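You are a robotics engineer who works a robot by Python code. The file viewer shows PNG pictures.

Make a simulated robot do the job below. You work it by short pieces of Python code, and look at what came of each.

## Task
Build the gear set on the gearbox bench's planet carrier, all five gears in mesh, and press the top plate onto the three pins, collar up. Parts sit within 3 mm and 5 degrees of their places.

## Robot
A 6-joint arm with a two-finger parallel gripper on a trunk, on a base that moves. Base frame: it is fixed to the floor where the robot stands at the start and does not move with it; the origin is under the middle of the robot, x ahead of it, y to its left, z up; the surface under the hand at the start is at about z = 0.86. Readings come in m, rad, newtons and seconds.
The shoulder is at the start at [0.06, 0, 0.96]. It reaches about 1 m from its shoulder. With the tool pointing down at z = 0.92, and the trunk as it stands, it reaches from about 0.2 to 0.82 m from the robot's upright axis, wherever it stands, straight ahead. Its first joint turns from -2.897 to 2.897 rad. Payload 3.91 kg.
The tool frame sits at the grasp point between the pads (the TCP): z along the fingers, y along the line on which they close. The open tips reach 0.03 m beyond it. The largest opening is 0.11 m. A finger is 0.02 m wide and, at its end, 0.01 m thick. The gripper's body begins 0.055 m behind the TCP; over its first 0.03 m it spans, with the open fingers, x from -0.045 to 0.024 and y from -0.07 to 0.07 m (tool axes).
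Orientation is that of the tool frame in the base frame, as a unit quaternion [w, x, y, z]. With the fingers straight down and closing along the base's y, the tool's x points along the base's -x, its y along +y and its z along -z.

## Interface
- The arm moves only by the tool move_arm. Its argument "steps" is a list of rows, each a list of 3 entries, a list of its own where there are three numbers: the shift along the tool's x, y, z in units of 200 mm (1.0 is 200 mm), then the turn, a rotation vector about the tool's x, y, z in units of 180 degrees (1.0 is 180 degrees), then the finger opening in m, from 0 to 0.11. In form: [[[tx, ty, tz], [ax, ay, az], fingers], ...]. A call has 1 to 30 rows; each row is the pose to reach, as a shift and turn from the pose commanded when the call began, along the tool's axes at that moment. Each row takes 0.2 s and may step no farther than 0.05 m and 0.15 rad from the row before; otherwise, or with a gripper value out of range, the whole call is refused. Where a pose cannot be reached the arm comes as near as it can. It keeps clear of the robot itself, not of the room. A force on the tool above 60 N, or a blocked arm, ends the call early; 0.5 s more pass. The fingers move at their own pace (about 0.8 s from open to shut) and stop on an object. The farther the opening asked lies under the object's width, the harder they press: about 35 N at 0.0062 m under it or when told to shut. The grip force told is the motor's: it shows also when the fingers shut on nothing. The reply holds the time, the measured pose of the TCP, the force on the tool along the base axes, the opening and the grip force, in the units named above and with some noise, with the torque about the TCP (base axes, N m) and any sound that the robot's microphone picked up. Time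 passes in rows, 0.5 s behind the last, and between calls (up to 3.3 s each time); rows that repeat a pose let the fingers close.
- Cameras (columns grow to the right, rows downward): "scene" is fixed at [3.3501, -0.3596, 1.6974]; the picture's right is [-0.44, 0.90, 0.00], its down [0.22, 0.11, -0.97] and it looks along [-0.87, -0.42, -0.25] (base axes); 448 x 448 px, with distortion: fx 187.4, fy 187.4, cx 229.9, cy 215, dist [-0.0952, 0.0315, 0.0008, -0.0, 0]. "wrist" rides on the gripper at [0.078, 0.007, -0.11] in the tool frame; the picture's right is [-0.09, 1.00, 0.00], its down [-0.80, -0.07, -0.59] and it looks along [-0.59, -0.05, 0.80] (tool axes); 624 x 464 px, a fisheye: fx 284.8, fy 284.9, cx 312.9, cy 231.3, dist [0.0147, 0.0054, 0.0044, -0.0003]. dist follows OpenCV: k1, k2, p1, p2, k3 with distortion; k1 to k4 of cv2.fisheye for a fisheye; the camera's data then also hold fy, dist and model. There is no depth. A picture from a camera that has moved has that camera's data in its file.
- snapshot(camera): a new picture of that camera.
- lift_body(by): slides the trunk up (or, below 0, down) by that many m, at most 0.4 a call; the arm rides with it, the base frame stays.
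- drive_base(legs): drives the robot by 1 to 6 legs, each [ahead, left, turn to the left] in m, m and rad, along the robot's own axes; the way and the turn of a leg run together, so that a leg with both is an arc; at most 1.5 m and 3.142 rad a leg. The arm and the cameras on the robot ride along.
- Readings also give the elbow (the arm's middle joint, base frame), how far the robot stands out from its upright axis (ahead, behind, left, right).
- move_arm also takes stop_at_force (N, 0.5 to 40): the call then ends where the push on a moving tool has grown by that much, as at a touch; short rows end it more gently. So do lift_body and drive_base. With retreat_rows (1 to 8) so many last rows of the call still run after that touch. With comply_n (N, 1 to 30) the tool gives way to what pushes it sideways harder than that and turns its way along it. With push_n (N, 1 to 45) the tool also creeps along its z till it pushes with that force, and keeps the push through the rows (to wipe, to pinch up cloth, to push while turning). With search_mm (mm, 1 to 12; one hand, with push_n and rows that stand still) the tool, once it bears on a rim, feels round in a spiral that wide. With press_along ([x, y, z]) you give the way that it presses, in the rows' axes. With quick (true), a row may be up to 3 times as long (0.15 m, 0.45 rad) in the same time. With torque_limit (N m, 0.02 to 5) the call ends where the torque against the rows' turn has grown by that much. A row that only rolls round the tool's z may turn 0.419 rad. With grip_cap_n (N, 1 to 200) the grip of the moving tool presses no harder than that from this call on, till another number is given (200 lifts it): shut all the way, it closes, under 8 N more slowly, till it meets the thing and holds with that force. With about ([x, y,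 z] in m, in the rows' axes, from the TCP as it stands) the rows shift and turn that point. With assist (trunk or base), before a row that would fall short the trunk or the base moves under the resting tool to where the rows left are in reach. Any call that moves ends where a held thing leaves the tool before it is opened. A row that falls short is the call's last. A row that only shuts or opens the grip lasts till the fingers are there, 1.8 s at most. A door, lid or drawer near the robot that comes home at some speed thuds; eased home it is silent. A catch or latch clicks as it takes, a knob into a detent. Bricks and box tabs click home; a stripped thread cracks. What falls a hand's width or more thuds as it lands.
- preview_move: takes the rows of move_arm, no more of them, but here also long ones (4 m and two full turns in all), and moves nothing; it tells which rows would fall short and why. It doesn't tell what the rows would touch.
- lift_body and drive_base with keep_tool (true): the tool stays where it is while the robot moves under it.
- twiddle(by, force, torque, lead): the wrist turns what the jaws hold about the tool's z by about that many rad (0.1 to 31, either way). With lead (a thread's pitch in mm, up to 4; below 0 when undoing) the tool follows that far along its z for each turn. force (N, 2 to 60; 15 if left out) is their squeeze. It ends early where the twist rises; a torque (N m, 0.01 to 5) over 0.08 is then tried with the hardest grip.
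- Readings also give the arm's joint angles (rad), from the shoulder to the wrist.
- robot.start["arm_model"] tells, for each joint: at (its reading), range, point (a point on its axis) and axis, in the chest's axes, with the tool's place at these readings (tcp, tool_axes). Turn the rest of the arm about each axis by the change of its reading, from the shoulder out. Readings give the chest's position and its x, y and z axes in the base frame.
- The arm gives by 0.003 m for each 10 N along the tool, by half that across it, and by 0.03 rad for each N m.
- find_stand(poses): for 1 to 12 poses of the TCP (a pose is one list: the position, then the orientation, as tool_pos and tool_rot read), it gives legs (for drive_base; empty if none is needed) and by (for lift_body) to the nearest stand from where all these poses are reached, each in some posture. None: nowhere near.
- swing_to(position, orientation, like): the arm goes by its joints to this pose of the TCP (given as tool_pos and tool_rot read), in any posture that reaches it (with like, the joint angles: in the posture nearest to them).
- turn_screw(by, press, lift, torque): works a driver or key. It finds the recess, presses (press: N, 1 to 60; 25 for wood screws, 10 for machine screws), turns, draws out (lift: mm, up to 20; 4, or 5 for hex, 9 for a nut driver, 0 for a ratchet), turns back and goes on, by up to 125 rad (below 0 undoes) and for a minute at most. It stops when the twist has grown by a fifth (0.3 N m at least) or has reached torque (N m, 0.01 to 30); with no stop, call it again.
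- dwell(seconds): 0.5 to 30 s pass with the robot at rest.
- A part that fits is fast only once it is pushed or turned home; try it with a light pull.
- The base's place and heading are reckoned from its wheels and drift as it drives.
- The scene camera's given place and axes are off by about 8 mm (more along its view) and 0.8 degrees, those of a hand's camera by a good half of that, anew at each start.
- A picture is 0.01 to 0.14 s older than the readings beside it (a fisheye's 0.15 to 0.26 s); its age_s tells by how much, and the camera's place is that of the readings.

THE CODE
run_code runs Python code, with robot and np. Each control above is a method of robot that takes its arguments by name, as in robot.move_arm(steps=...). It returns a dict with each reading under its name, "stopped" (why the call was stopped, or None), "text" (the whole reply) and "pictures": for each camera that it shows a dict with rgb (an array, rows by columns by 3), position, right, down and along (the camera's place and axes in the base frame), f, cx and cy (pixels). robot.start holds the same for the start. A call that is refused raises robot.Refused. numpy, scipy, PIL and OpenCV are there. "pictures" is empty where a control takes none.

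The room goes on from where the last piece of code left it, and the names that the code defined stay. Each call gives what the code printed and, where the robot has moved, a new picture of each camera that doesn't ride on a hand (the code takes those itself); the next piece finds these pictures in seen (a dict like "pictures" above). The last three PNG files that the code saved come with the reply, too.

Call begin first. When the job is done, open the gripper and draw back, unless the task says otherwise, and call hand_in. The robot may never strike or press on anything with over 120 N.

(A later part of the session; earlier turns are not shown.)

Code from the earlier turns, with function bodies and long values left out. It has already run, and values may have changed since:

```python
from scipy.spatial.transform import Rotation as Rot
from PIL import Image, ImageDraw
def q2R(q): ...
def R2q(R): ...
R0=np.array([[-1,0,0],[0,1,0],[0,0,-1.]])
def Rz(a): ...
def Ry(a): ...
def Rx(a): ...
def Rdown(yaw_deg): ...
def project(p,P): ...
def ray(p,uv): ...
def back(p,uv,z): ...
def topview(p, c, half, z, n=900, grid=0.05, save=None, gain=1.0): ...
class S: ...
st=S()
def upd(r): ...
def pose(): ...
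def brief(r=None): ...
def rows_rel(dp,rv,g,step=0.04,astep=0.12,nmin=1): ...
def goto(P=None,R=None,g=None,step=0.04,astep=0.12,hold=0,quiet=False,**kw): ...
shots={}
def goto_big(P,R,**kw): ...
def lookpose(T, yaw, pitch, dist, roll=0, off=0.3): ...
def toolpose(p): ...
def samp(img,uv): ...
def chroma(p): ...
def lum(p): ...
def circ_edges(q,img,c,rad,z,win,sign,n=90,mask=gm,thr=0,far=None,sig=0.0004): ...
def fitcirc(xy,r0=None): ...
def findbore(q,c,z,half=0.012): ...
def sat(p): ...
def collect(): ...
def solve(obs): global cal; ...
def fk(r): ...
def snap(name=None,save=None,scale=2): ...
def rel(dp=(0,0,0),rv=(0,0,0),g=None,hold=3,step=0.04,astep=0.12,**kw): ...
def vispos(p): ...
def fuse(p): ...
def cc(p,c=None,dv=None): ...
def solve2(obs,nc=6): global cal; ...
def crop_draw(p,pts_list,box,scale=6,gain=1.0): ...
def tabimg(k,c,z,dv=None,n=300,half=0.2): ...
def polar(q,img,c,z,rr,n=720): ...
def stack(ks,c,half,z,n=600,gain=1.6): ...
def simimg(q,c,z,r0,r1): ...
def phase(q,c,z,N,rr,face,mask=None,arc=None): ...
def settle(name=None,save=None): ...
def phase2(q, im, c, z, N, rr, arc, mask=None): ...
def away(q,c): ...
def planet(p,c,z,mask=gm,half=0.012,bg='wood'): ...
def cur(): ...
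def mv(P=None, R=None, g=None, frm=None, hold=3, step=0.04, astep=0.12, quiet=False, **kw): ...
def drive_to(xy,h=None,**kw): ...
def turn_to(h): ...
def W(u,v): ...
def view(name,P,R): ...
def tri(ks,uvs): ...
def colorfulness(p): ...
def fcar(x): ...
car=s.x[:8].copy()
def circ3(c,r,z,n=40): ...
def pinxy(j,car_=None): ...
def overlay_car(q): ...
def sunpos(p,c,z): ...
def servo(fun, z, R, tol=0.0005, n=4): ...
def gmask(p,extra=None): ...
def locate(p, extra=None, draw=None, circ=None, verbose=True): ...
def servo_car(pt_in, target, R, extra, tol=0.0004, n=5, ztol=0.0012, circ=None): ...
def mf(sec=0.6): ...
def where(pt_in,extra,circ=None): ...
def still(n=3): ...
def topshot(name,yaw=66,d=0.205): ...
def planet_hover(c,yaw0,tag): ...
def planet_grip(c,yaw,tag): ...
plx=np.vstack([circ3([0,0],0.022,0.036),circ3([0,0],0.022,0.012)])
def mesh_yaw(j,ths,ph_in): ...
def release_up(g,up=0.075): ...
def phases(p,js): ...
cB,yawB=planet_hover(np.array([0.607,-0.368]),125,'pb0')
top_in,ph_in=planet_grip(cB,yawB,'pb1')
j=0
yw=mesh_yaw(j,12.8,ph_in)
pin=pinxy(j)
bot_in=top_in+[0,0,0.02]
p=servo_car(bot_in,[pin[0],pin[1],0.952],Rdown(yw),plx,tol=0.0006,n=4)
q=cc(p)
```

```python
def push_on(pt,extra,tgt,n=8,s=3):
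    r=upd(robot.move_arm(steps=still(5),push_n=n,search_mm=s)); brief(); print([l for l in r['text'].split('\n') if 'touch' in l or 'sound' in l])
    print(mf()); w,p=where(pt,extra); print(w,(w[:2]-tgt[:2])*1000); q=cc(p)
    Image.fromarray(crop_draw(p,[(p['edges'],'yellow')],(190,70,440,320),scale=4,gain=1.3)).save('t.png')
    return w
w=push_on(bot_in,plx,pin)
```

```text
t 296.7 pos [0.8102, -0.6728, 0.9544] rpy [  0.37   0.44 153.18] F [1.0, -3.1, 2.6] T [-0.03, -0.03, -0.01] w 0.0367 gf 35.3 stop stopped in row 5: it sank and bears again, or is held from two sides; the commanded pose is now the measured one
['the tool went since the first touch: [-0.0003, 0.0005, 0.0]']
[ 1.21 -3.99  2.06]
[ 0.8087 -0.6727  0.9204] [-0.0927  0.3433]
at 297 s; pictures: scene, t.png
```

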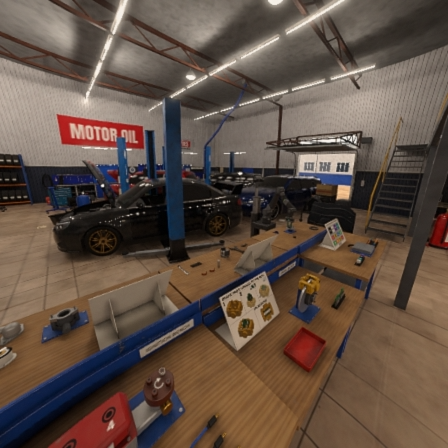

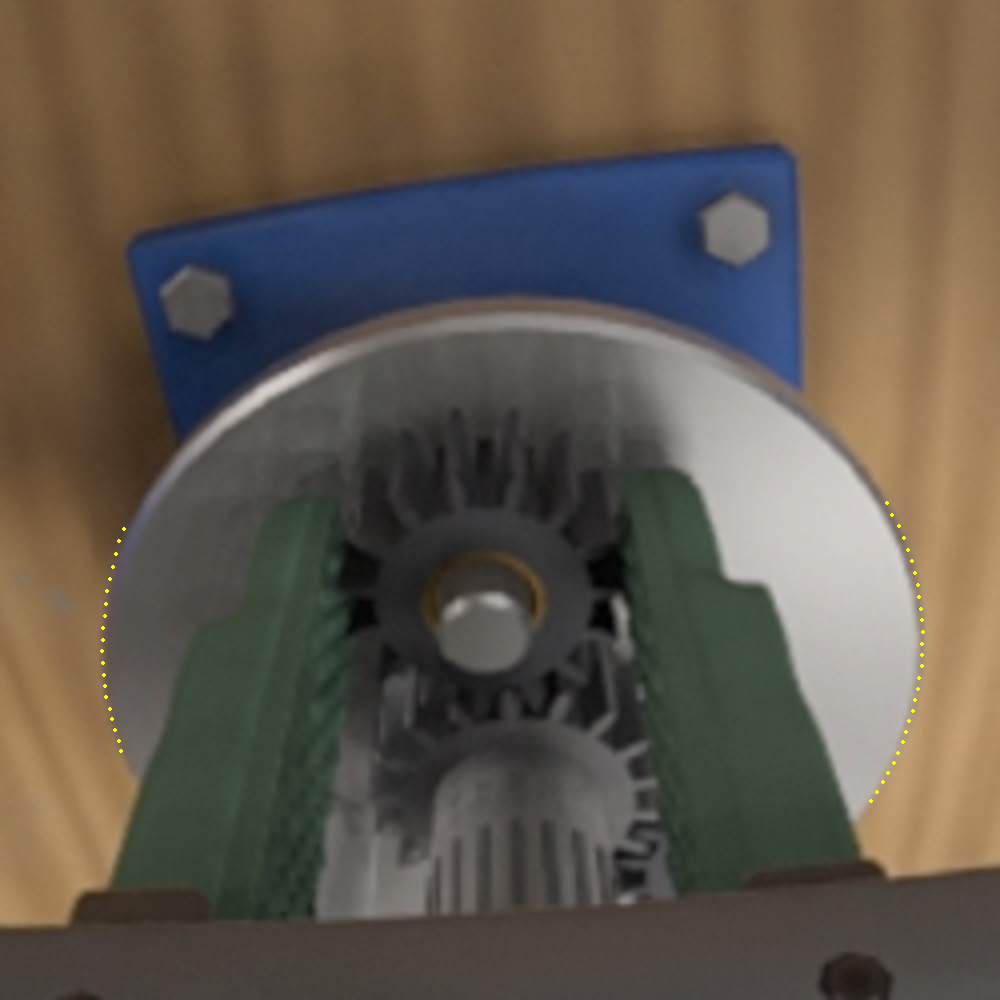

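```python
release_up(0.046)
p=topshot('o2'); print(phases(p,[0,2]))
topview(cc(p),car[:2],0.075,0.94,save='t.png',grid=0,gain=1.3);
mv([0.9,-0.6,1.04],Rdown(45))
cC,yawC=planet_hover(np.array([1.014,-0.583]),30,'pc0')
Image.fromarray(shots['pc0']['rgb']).resize((1248,928),Image.LANCZOS).save('w.png')
```

```text
t 298.9 pos [0.8101, -0.6726, 0.9548] rpy [  0.39   0.33 153.18] F [0.2, -0.9, -0.1] T [-0.01, 0.02, 0.01] w 0.0457 gf 0.1 stop None
t 300.6 pos [0.8102, -0.6699, 1.0297] rpy [  0.39   0.33 153.18] F [0.2, -0.2, -0.1] T [-0.02, 0.04, 0.01] w 0.0457 gf 0.1 stop None
[ 0.7972 -0.6269  1.0156]
t 305.7 pos [0.797, -0.6262, 1.016] rpy [-0.1  19.03 66.24] F [0.1, -0.9, 0.0] T [0.02, 0.0, 0.0] w 0.1096 gf 0.1 stop None
  locate n 179 dv [ 0.15 -0.39  1.14 -0.2  -0.01  0.04] med 0.17
{'sun_near': (5.31, 1.601), 0: ((4.27, 11.023), (4.6, 10.693)), 2: ((2.75, 16.389), (2.6, 16.902))}
t 307.9 pos [0.8987, -0.6012, 1.0411] rpy [ 0.    0.   44.67] F [-0.8, -0.7, -0.5] T [-0.03, -0.03, 0.01] w 0.1096 gf 0.1 stop None
t 309.8 pos [1.0131, -0.585, 1.0162] rpy [ 0.36  0.02 30.27] F [-0.2, 0.2, 0.3] T [0.02, -0.03, 0.04] w 0.0563 gf 0.1 stop None
[ 1.0139 -0.5792] (4.31, 5.18)
t 311.9 pos [1.0135, -0.5755, 0.937] rpy [-0.16  0.28 30.13] F [-0.2, 0.4, 0.2] T [-0.01, -0.05, 0.02] w 0.0563 gf 0.0 stop None
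[ 1.0126 -0.5797] 0.0078 (4.36, 7.578)
yaw 34.36
at 312 s; pictures: scene, t.png, w.png
```

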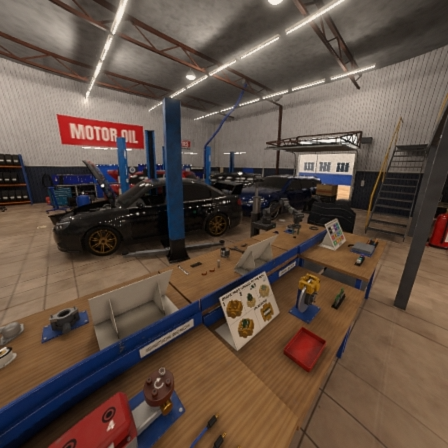

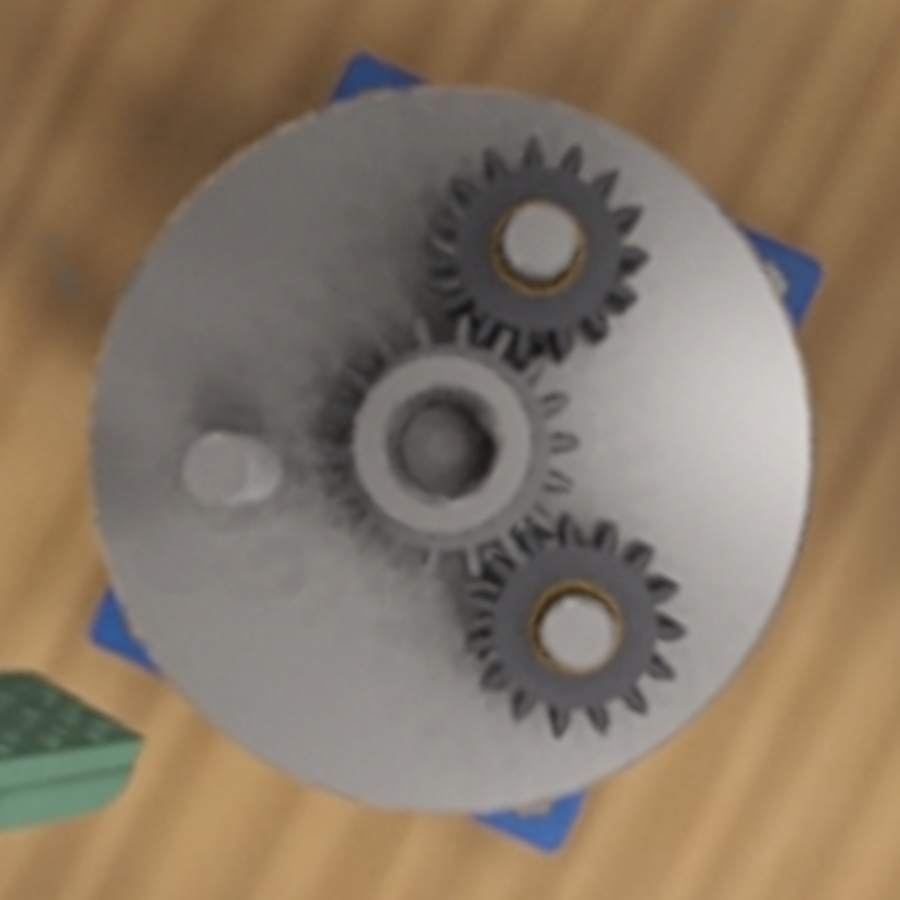

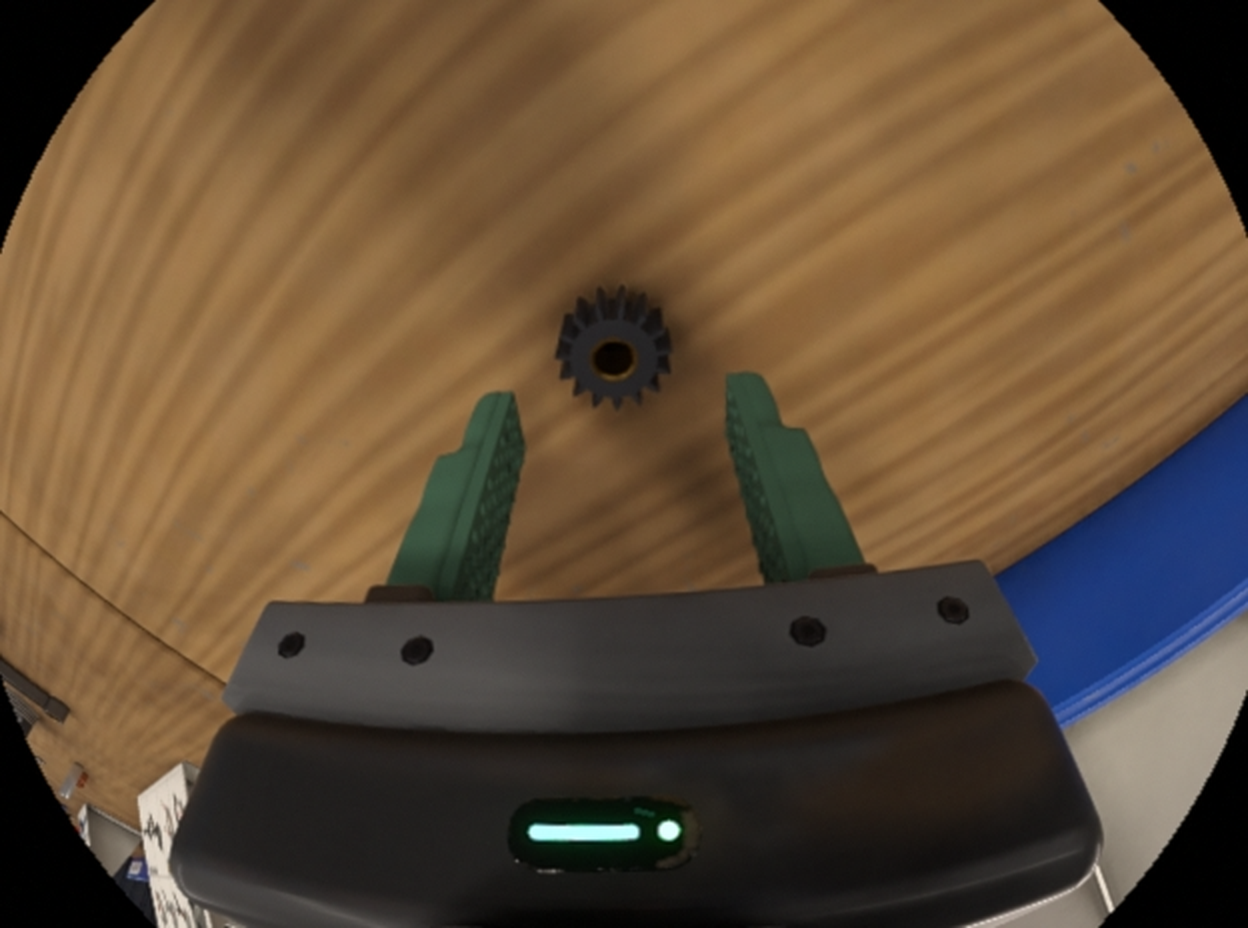

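```python
top_in,ph_in=planet_grip(cC,yawC,'pc1')
rel([0,0,-0.14],step=0.03); brief()
j=1; yw=mesh_yaw(j,12.8,ph_in); print(yw)
pin=pinxy(j); bot_in=top_in+[0,0,0.02]
mv([pin[0],pin[1],1.035],Rdown(yw))
mv([pin[0],pin[1],0.99],Rdown(yw),step=0.02)
p=servo_car(bot_in,[pin[0],pin[1],0.952],Rdown(yw),plx,tol=0.0006,n=4); q=cc(p); print(st.r['joint angles'])
Image.fromarray(crop_draw(p,overlay_car(q)+[(p['edges'],'yellow')],(190,70,440,320),scale=4,gain=1.3)).save('t.png')
```

```text
t 313.2 pos [1.0116, -0.5802, 0.9158] rpy [ 0.19 -0.18 34.08] F [0.7, 0.1, 0.1] T [0.01, 0.01, 0.0] w 0.0563 gf 0.1 stop None
  servo [ 1.64  1.13 -1.17] [-0.33  0.09  0.28]
  servo [-0.77 -0.27  0.61] [ 0.15  0.13 -0.18]
t 316.7 pos [1.0161, -0.5787, 0.8947] rpy [-0.22  0.07 34.55] F [0.3, 0.3, -0.3] T [-0.02, 0.0, -0.01] w 0.0563 gf 0.0 stop None
  servo [-2.79 -1.26 -0.55] [ 0.15  0.1  -0.18]
  servo [1.04 0.49 0.73] [0.2  0.1  0.29]
  servo [-0.82 -0.11  0.7 ] [-0.26 -0.19 -0.13]
  servo [-0.04 -0.05 -0.3 ] [ 0.24 -0.04 -0.2 ]
t 323.2 pos [1.0136, -0.5797, 0.8944] rpy [-0.18  0.18 34.55] F [-0.1, 0.4, 0.3] T [-0.06, 0.02, -0.03] w 0.0369 gf 35.5 stop None
in hand [ 0.3458 -0.4642 14.2208] 0.00775 (3.91, 5.409) tooth rel. yaw 17.350449999164635
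t 325.4 pos [1.0119, -0.5766, 1.0359] rpy [-0.22  0.07 34.55] F [0.0, 0.4, -0.8] T [-0.02, 0.0, 0.03] w 0.0369 gf 34.8 stop None
-86.60514582131125
t 330.4 pos [0.7744, -0.6245, 1.0352] rpy [ -0.07   0.25 -86.51] F [-0.4, -1.2, -1.6] T [-0.01, 0.03, 0.01] w 0.0369 gf 35.1 stop None
t 331.7 pos [0.7722, -0.6241, 0.9879] rpy [ -0.24   0.09 -86.92] F [-0.7, -0.6, -1.6] T [0.0, 0.0, -0.01] w 0.0369 gf 34.9 stop None
  locate n 73 dv [ 0.88  0.13  0.73 -0.12 -0.44  0.09] med 0.13
  servo [ 0.07  0.87 -2.5 ] [-0.01 -0.21  0.37]
  locate n 64 dv [ 0.57 -0.71  0.52 -0.44 -0.3   0.05] med 0.11
  servo [ 0.77 -0.27 -0.32] [-0.19  0.2  -0.08]
  locate n 63 dv [ 0.7   0.21  1.03 -0.16 -0.42  0.08] med 0.1
  servo [ 0.66 -1.28  0.88] [ 0.4  -0.01 -0.14]
  locate n 70 dv [ 0.21 -0.43  0.3   0.04 -0.49  0.02] med 0.13
  servo [-0.07  0.36 -0.85] [-0.21  0.18 -0.13]
[0.082, 0.656, 0.0, 1.417, -0.002, 1.061, 2.613]
at 336 s; pictures: scene, w.png, t.png
```

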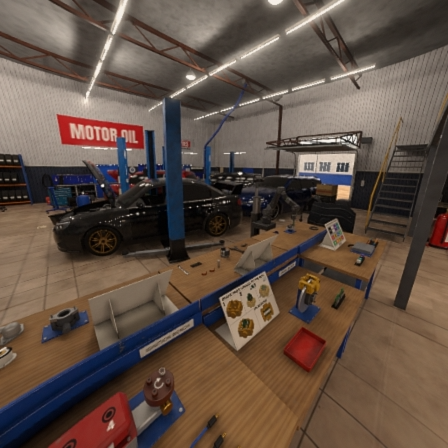

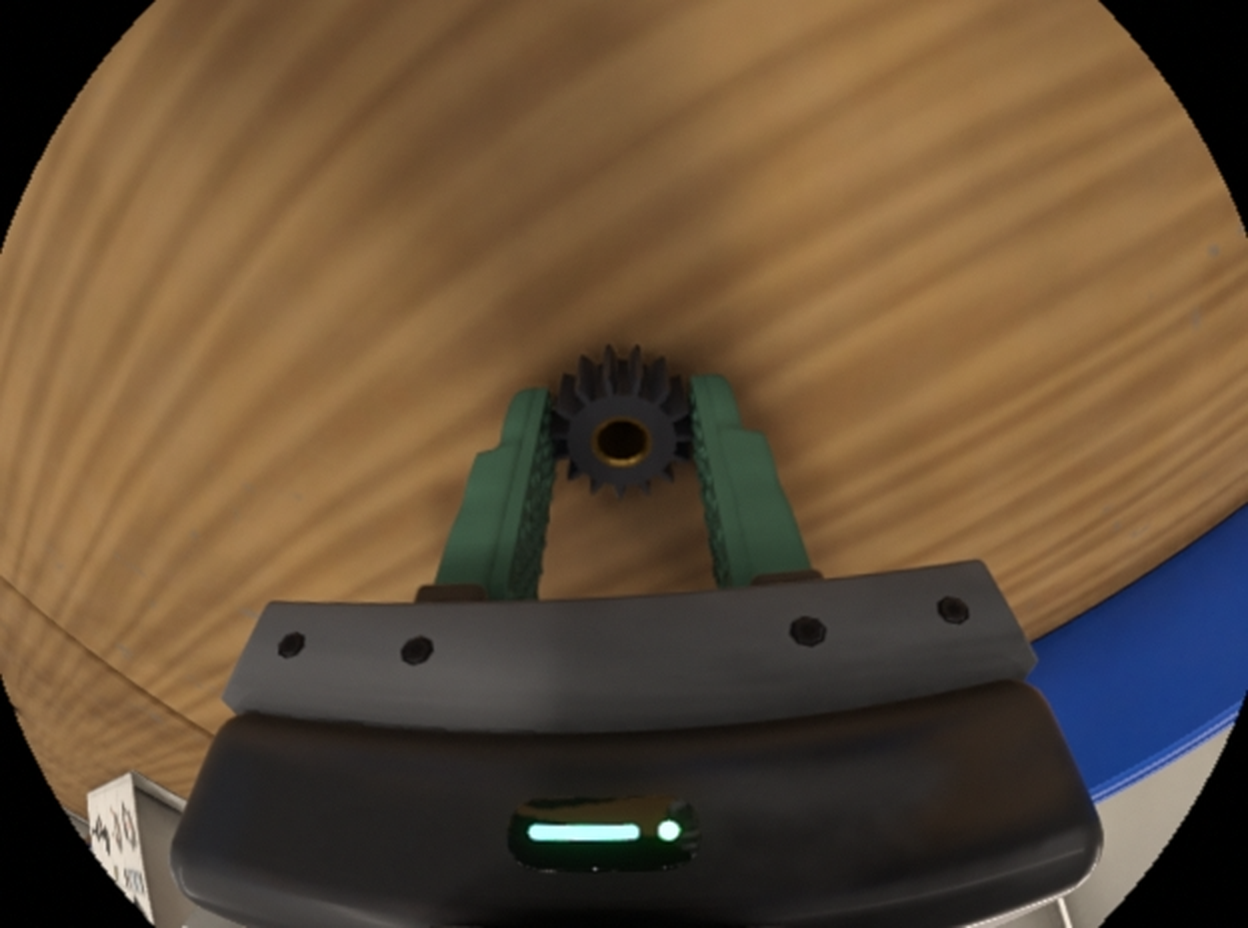

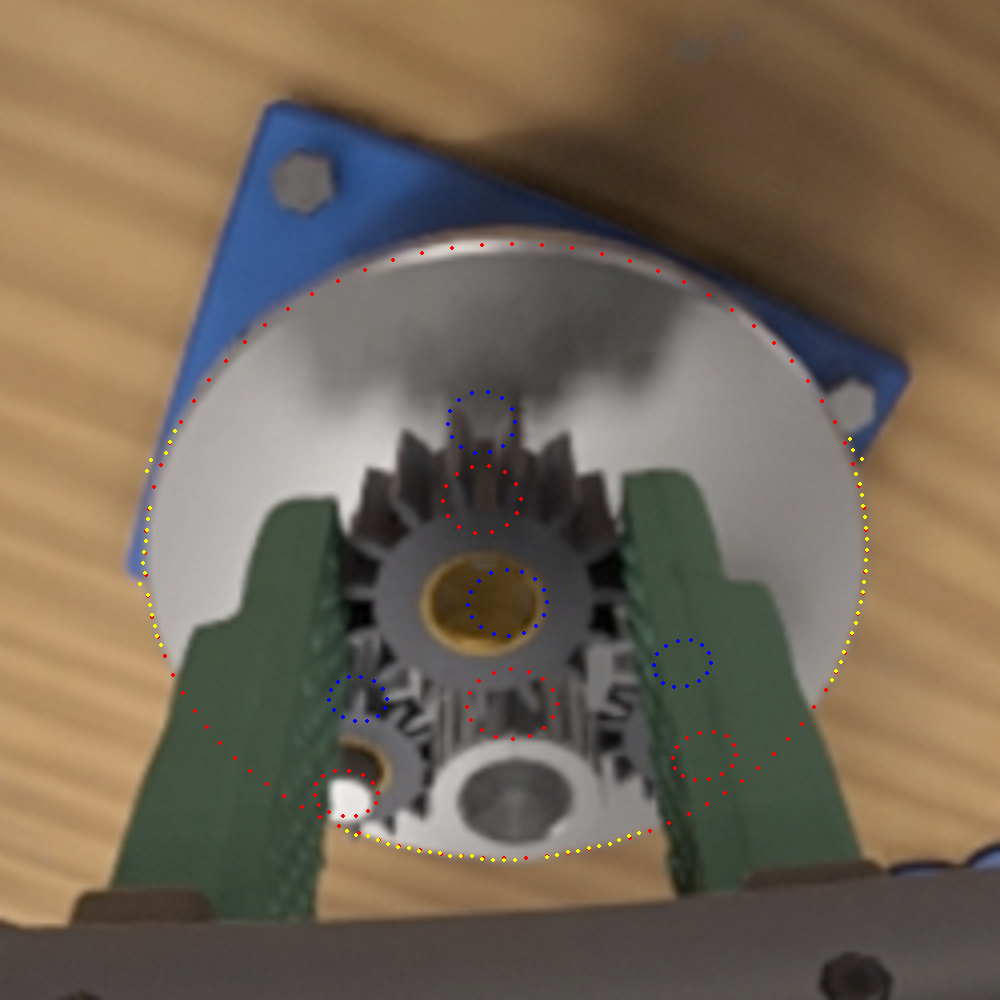

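```python
w=push_on(bot_in,plx,pin)
```

```text
t 357.0 pos [0.7718, -0.6204, 0.9542] rpy [ -0.15   0.49 -86.6 ] F [0.4, -3.1, 6.1] T [0.08, -0.05, 0.01] w 0.0369 gf 34.9 stop None
['the tool went since the first touch: [0.0002, 0.0002, -0.0001]']
[ 0.16 -1.88  6.43]
[ 0.7723 -0.6207  0.9205] [-0.0001  1.1761]
at 358 s; pictures: scene, t.png
```

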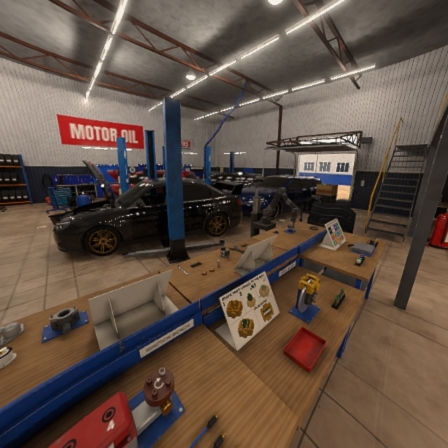

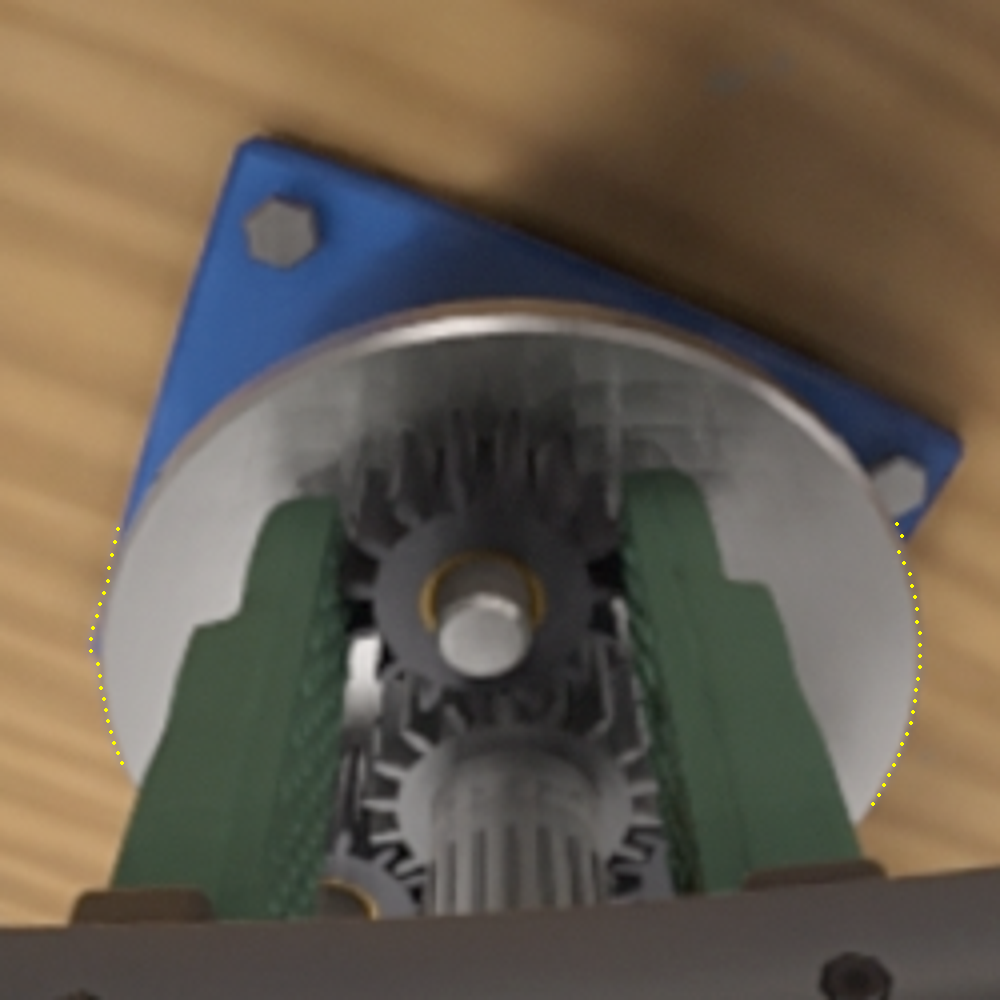

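```python
release_up(0.046)
mv([0.785,-0.63,1.03],Rdown(0))
p=topshot('o3'); print(phases(p,[0,1,2]))
topview(cc(p),car[:2],0.075,0.94,save='t.png',grid=0,gain=1.3);
```

```text
t 359.4 pos [0.7721, -0.6199, 0.9539] rpy [ -0.31   0.5  -86.03] F [1.0, -1.0, -0.7] T [0.02, -0.01, 0.01] w 0.0454 gf 0.1 stop None
t 361.1 pos [0.77, -0.622, 1.0275] rpy [ -0.31   0.5  -86.03] F [0.3, 0.6, 0.4] T [0.01, -0.01, -0.01] w 0.0454 gf 0.0 stop None
t 365.8 pos [0.784, -0.6289, 1.0287] rpy [-0.23 -0.11  0.11] F [-0.6, 0.5, -0.4] T [0.03, 0.02, -0.02] w 0.1098 gf 0.0 stop None
[ 0.7972 -0.6269  1.0156]
t 368.7 pos [0.7979, -0.6266, 1.0166] rpy [ 0.15 19.1  65.76] F [0.3, -0.3, -0.1] T [0.01, 0.02, 0.0] w 0.1098 gf 0.0 stop None
  locate n 180 dv [-0.33 -0.16  0.53 -0.05  0.11 -0.02] med 0.18
{'sun_near': (2.9, 1.754), 0: ((4.21, 11.473), (4.57, 11.182)), 1: ((0.64, 2.642), (23.08, 1.644)), 2: ((3.1, 16.587), (2.91, 16.981))}
at 369 s; pictures: scene, t.png
```

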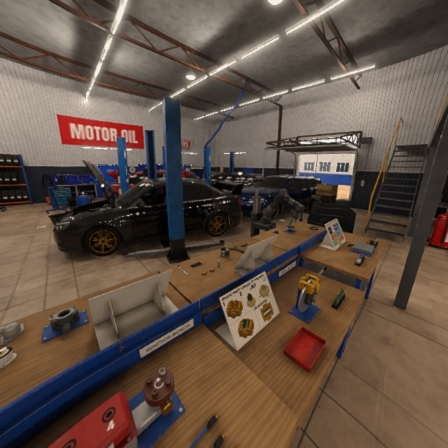

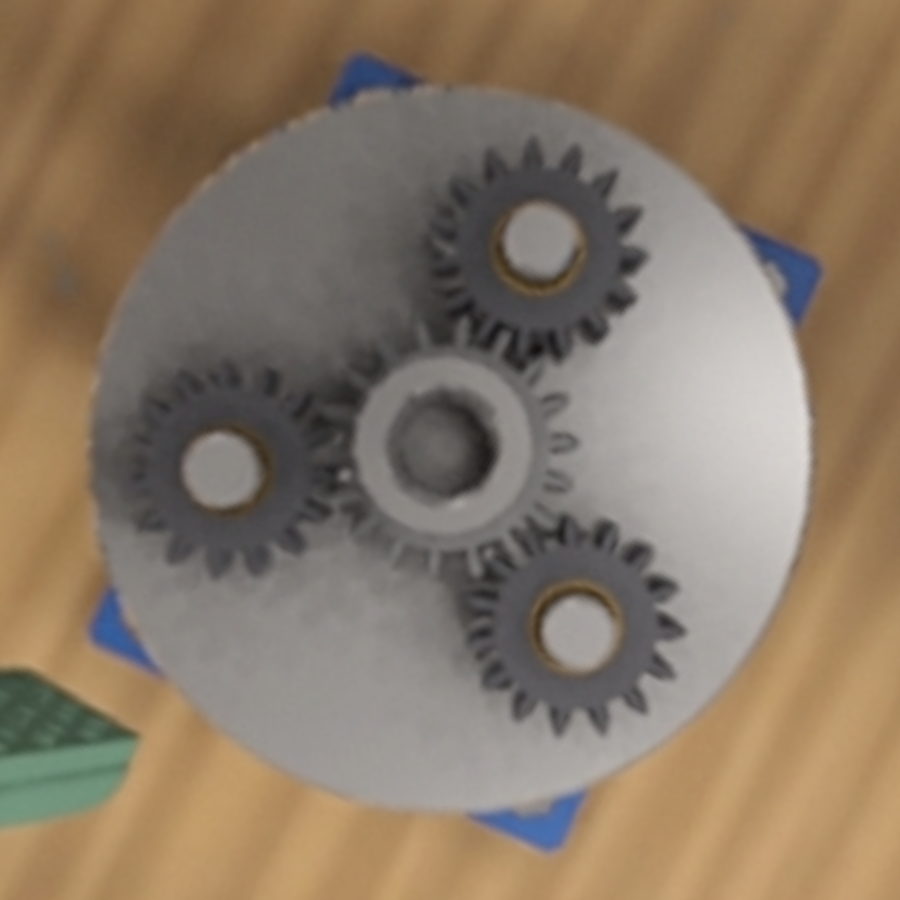

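```python
Rc_=np.array([0.497,-0.333,0.88])
mv([0.66,-0.5,1.05],Rdown(100))
def ringfit(p,c,z=0.880,mask=None):
    q=cc(p); m=gmask(p) if mask is None else mask
    for win in (0.008,0.003,0.002):
        uv=circ_edges(q,sat(q),c,0.0654,z,win,1,n=180,mask=m,far=1,thr=0.5); fc,md=fitcirc(back(q,uv,z)[:,:2]); c=fc[:2]
    aw=away(q,c)
    ph=phase2(q,-sat(q),c,z-0.0003,48,np.arange(0.052,0.0545,0.0004),(aw+180,90),m)
    ph2=phase2(q,lum(q),c,z,48,np.arange(0.0535,0.0552,0.0004),(aw,90),m)
    return fc,md,len(uv),ph,ph2
P,R=lookpose(Rc_,130,15,0.21,0,0.3); p=view('r0',P,R); print(ringfit(p,Rc_))
P,R=lookpose(Rc_,130,0,0.21,0,0.25); p=view('r1',P,R); print(ringfit(p,Rc_))
fc=ringfit(shots['r0'],Rc_)[0]
topview(cc(shots['r0']),fc[:2],0.075,0.88,save='t.png',grid=0,gain=1.5,n=1000);
```

```text
t 371.0 pos [0.6604, -0.498, 1.0508] rpy [-0.16  0.01 99.82] F [0.5, 0.4, 0.3] T [0.0, 0.02, -0.02] w 0.1098 gf 0.0 stop None
t 373.7 pos [0.4877, -0.311, 0.9648] rpy [ -0.46  14.4  129.34] F [0.4, -0.5, -0.3] T [0.0, 0.0, -0.01] w 0.1098 gf 0.0 stop None
  >> out of reach, approached as far as the arm can: row 7 (row 7: joint 3 at its end (1 is at the shoulder); short by 0.009 m and 0.017 rad)
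(array([ 0.4957, -0.3374,  0.0655]), np.float64(9.538982134218998e-05), 175, (0.88, 1.222), (1.69, 12.831))
t 375.4 pos [0.5004, -0.33, 0.9662] rpy [  0.31   0.15 129.95] F [0.2, 0.1, -0.4] T [0.0, -0.01, 0.01] w 0.1098 gf 0.1 stop None
(array([ 0.4954, -0.3369,  0.0652]), np.float64(9.996500540133957e-05), 148, (1.46, 2.842), (1.76, 12.076))
at 376 s; pictures: scene, t.png
```

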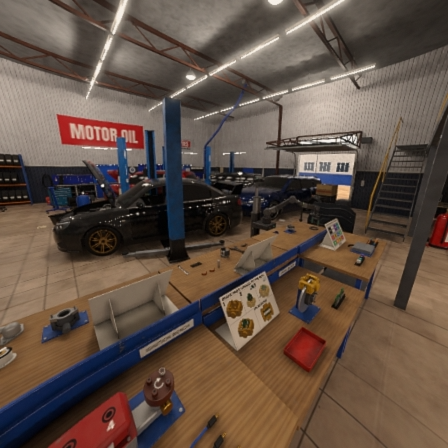

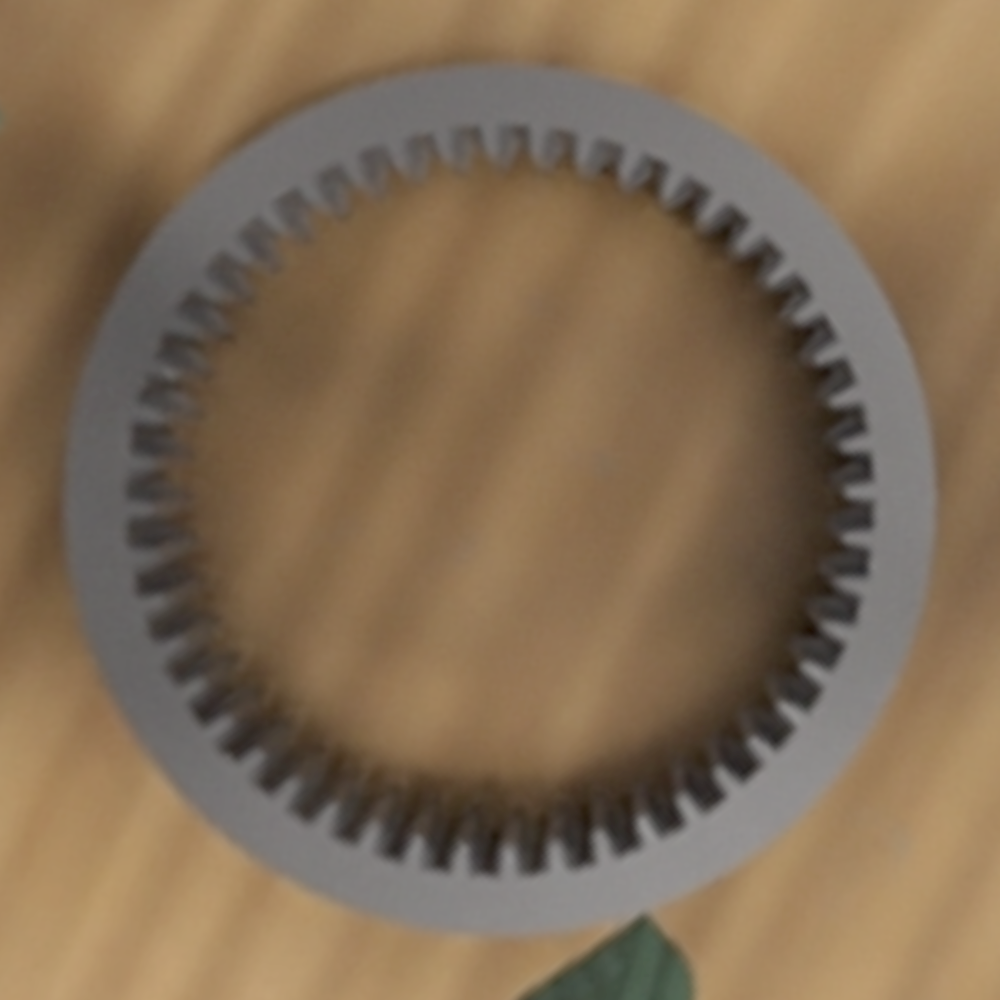

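```python
Rc_=np.array([0.4955,-0.337,0.88]); yr=129.2
ey=np.array([np.cos(np.radians(yr+90)),np.sin(np.radians(yr+90))])
gp=Rc_[:2]+0.0578*ey
mv([gp[0],gp[1],0.93],Rdown(yr),g=0.036,hold=5)
fun=lambda p: ringfit(p,Rc_)[0][:2]+0.0578*ey
p=servo(fun,0.918,Rdown(yr),tol=0.001,n=3)
rel([0,0,0.021],step=0.007,stop_at_force=6); brief()
p=servo(fun,0.8945,Rdown(yr),tol=0.0007,n=4)
r=rel([0,0,0.007],step=0.001,hold=1,stop_at_force=2.5); brief()
rel([0,0,-0.0012]); brief(); print(mf())
p=settle('r2','w.png'); print(ringfit(p,Rc_),fun(p)-cc(p)['P'][:2])
```

```text
t 377.4 pos [0.4541, -0.3728, 0.9274] rpy [ -0.31  -0.15 129.23] F [0.1, 0.0, 1.1] T [-0.03, 0.01, 0.02] w 0.0365 gf 0.0 stop None
  servo [-2.26 -1.73 -9.87] [-0.29  0.06 -0.06]
  servo [ 0.86  1.35 -1.97] [-0.33  0.04 -0.09]
  servo [-0.14 -1.07 -0.21] [ 0.5  -0.29 -0.12]
t 382.3 pos [0.4489, -0.3762, 0.8984] rpy [  0.52   0.25 129.33] F [0.4, -0.7, -0.3] T [0.04, -0.02, 0.04] w 0.0365 gf 0.1 stop None
  servo [ 1.28  1.   -3.85] [ 0.47 -0.24 -0.13]
  servo [-0.34 -0.66  1.49] [-0.07  0.02  0.43]
  servo [-0.25 -0.72  0.46] [-0.03  0.09 -0.1 ]
  servo [0.59 0.98 0.05] [-0.1   0.12 -0.13]
t 389.1 pos [0.4498, -0.3754, 0.8902] rpy [ -0.15   0.05 129.33] F [-0.2, 0.1, 0.3] T [0.02, 0.03, 0.01] w 0.0365 gf 0.1 stop stopped in row 8: the force on the tool changed by as much as was asked; the commanded pose now lies on the row's line, as far along as the tool got
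t 390.0 pos [0.4522, -0.3768, 0.8908] rpy [ -0.15   0.05 129.33] F [-0.1, 0.2, 0.7] T [-0.02, 0.03, 0.02] w 0.0365 gf 0.5 stop None
[-0.03  0.15  0.2 ]
(array([ 0.4966, -0.3385,  0.0649]), np.float64(4.990551307604285e-05), 76, (1.23, 2.657), (1.47, 18.558)) [-0.0004  0.0015]
at 391 s; pictures: scene, w.png
```

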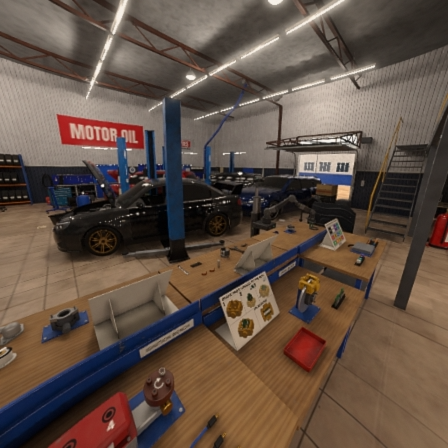

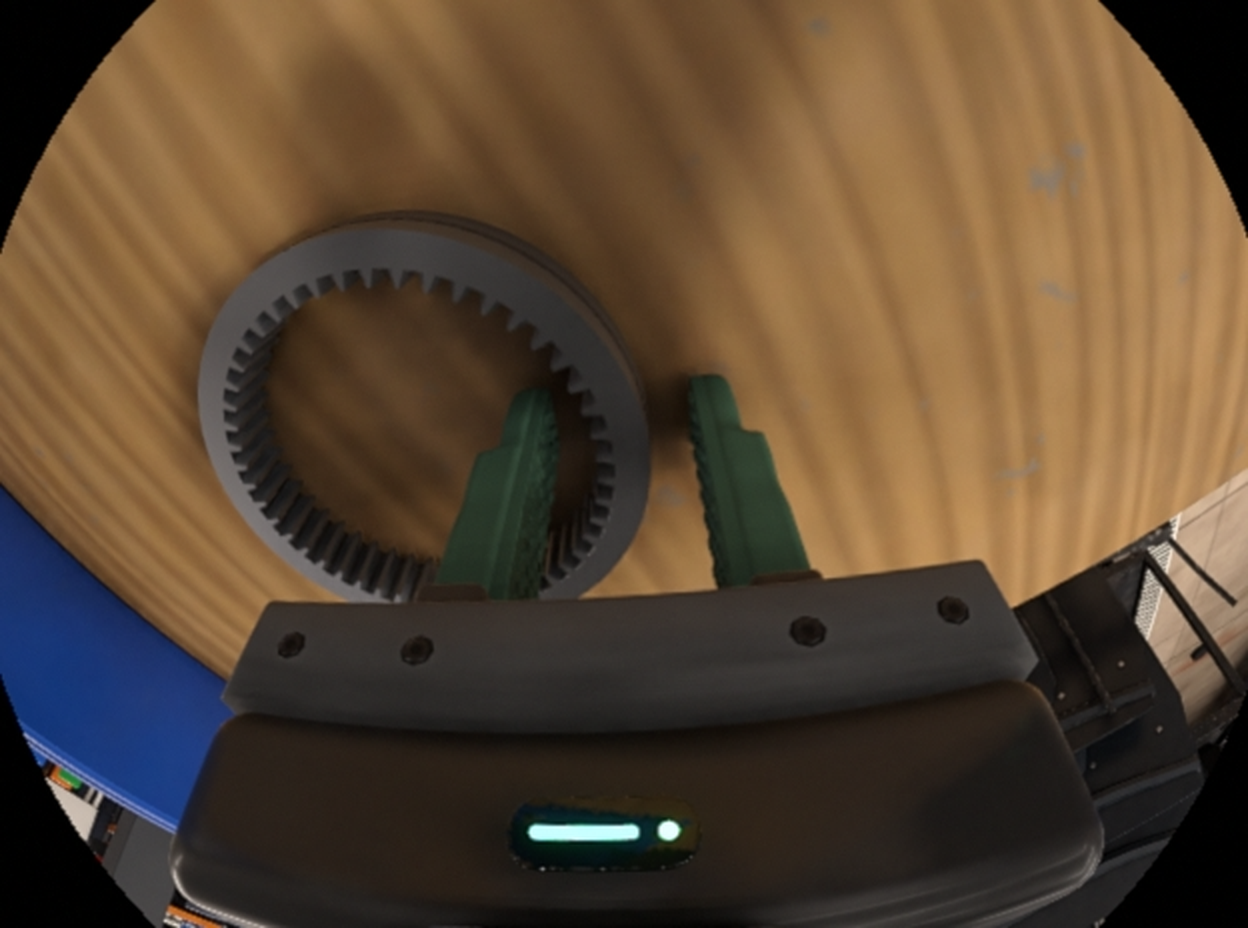

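```python
p=servo(fun,0.8915,Rdown(yr),tol=0.0007,n=3)
r=rel(g=0.0,hold=5,grip_cap_n=200); brief()
p=settle('r3'); q=cc(p); res=ringfit(p,Rc_); print(res)
ring_in0=q['R'].T@(np.r_[res[0][:2],0.88]-q['P']); print(ring_in0*1000)
rel([0,0,-0.02],step=0.004); brief(); print(mf(1.0)); brief()
p=settle('r4','w.png')
a=shots['r3']['rgb'][90:320,80:400]; b=p['rgb'][90:320,80:400]
im=np.stack([a[...,1],b[...,1],b[...,1]],-1); im=(255*(im/255.)**(1/1.6)).astype(np.uint8)
Image.fromarray(im).resize((1280,920),Image.BICUBIC).save('t.png')
```

```text
servo [-0.36  1.48  1.32] [-0.08  0.04 -0.12]
  servo [ 0.13 -0.03  0.22] [-0.06  0.08 -0.08]
t 394.8 pos [0.4497, -0.376, 0.8913] rpy [ -0.2    0.16 129.33] F [0.1, -0.7, 0.2] T [0.02, 0.0, 0.08] w 0.0139 gf 34.7 stop None
(array([ 0.4953, -0.3387,  0.0648]), np.float64(8.524715385296172e-05), 70, (1.02, 3.231), (1.37, 22.381))
[  0.5083 -58.2471  11.2961]
t 397.0 pos [0.4502, -0.3749, 0.911] rpy [  0.26  -0.01 129.18] F [0.1, 0.2, -7.1] T [-0.28, 0.31, -0.01] w 0.0139 gf 34.8 stop None
[-0.35 -0.11 -6.67]
t 398.0 pos [0.4498, -0.3753, 0.9117] rpy [ -0.05  -0.15 129.18] F [-0.5, 0.4, -6.4] T [-0.23, 0.27, 0.0] w 0.0139 gf 35.0 stop None
at 399 s; pictures: scene, w.png, t.png
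```

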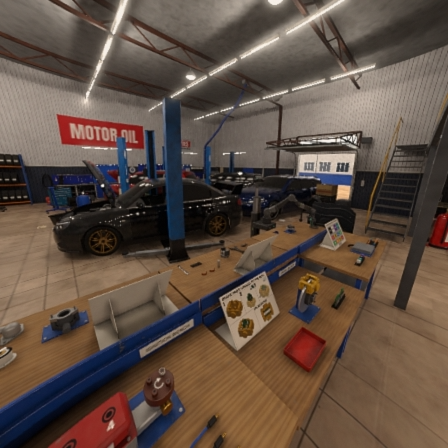

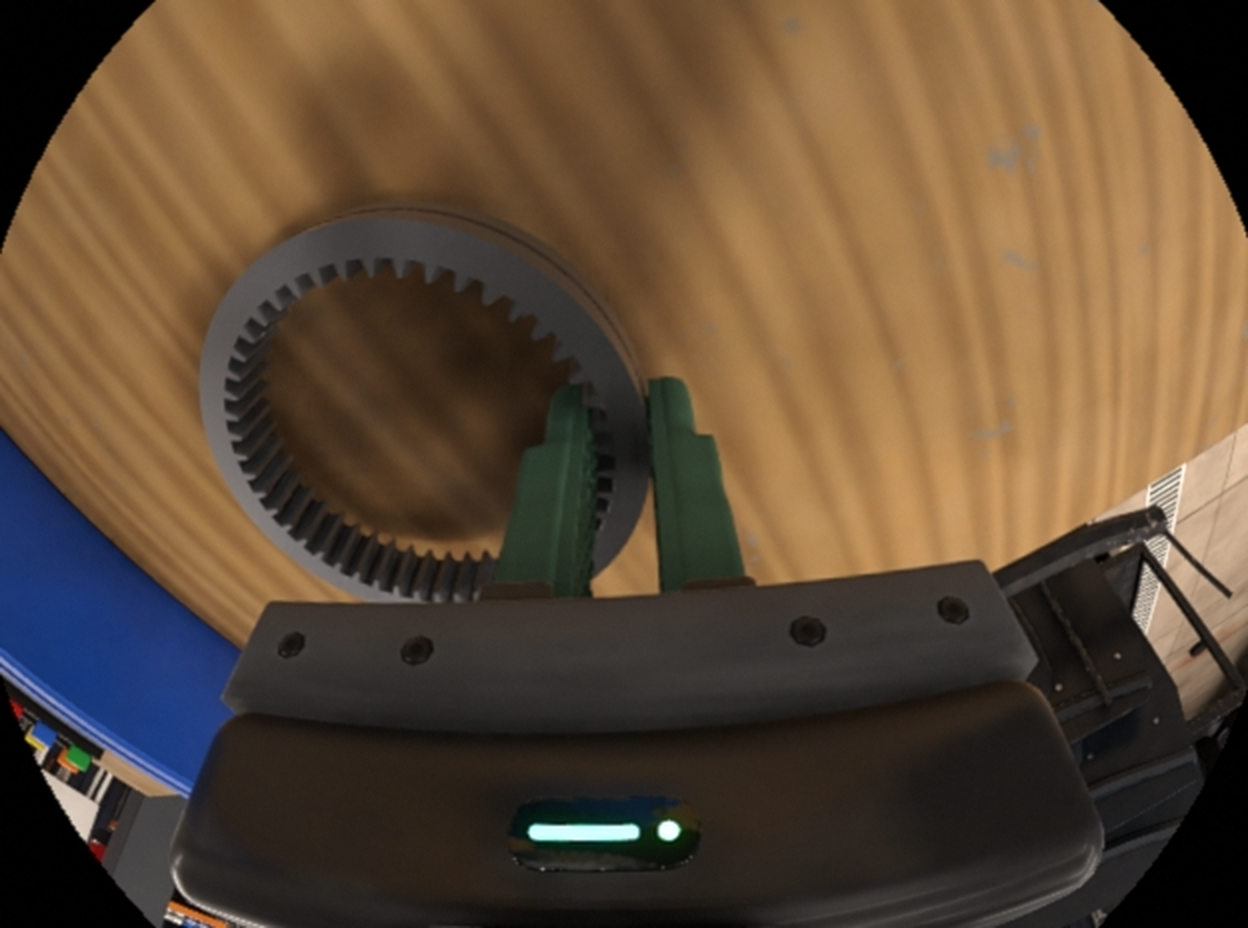

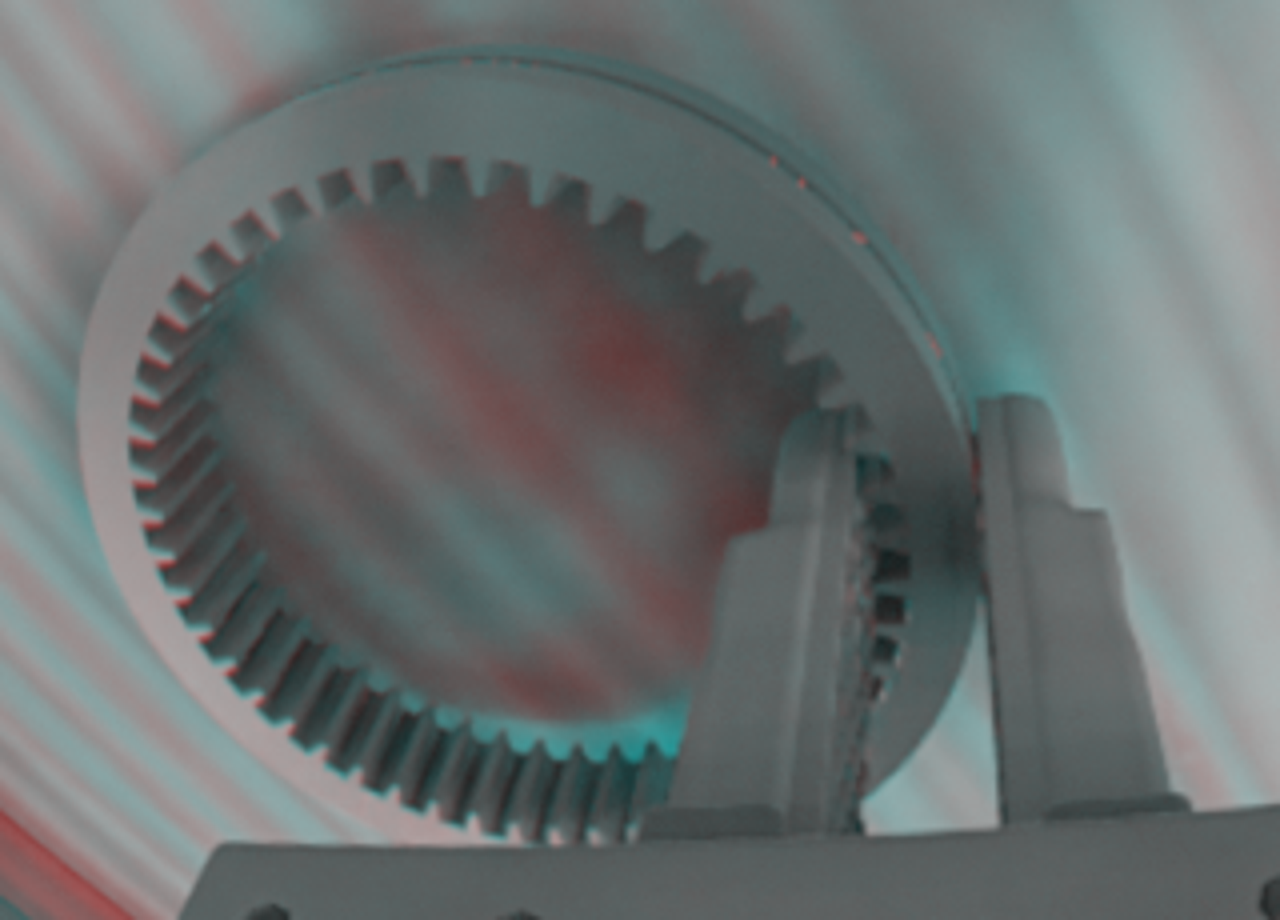

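```python
def yawof(R): return Rot.from_matrix(R@R0.T).as_euler('xyz',degrees=True)[2]
def toolcam(p):
    # camera as if the tool stood at the origin, pointing down, yaw 0
    q=dict(p); q['_tp']=(np.zeros(3),R0); q['dv']=np.zeros(6); return q
def ring_teeth_fit(p,x0,draw=False):
    # fit ring pose in the tool's frame from the gaps between teeth (dark) on the top face
    q=cc(toolcam(p)); L=np.log(lum(q)+15); m=gmask(p).astype(float)
    def model(x,ang,rad):
        Rr=Rot.from_rotvec([x[3],x[4],0]).as_matrix()
        return np.stack([rad*np.cos(ang+x[5]),rad*np.sin(ang+x[5]),0*ang*rad],-1)@Rr.T+x[:3]
    return q,L,m,model
for k in ('r3','r4'):
    pt=toolcam(shots[k]); print(k,ringfit(pt,R0@ring_in0,z=-ring_in0[2]))
rel([0,0,-0.13],step=0.015); brief()
res=ringfit(toolcam(shots['r4']),R0@ring_in0,z=-ring_in0[2]-0.0003); rph=res[4][0]
ring_top=R0.T@np.r_[res[0][:2],-ring_in0[2]-0.0003]; ring_bot=ring_top+[0,0,0.02]; print(ring_top,rph)
yq=63+((3.0-rph-63+3.75)%7.5-3.75); print('yaw',yq)
Rq=Rdown(yq)
mv(np.r_[car[:2],1.01]-Rq@ring_bot,Rq,step=0.02,astep=0.06)
p=settle('r5','w.png'); print(ringfit(toolcam(p),R0@ring_in0,z=-ring_top[2]))
```

```text
r3 (array([-0.0005, -0.0581,  0.0648]), np.float64(9.542363547429544e-05), 71, (6.77, 3.252), (6.99, 22.494))
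r4 (array([-0.0013, -0.0576,  0.0645]), np.float64(7.799597513823836e-05), 70, (6.69, 3.883), (6.66, 18.268))
t 401.0 pos [0.4494, -0.3739, 1.043] rpy [ -0.05  -0.15 129.18] F [1.2, -0.1, -7.2] T [-0.27, 0.31, 0.01] w 0.0139 gf 35.3 stop None
[ 0.0011 -0.0578  0.0116] 6.66
yaw 63.84
t 406.6 pos [0.7257, -0.6314, 1.0431] rpy [-0.26  0.02 64.01] F [0.3, -0.1, -6.0] T [0.18, 0.37, 0.02] w 0.0139 gf 35.2 stop None
(array([-0.0013, -0.0576,  0.0645]), np.float64(5.34098343520778e-05), 69, (0.19, 0.313), (6.4, 11.556))
at 407 s; pictures: scene, w.png
```

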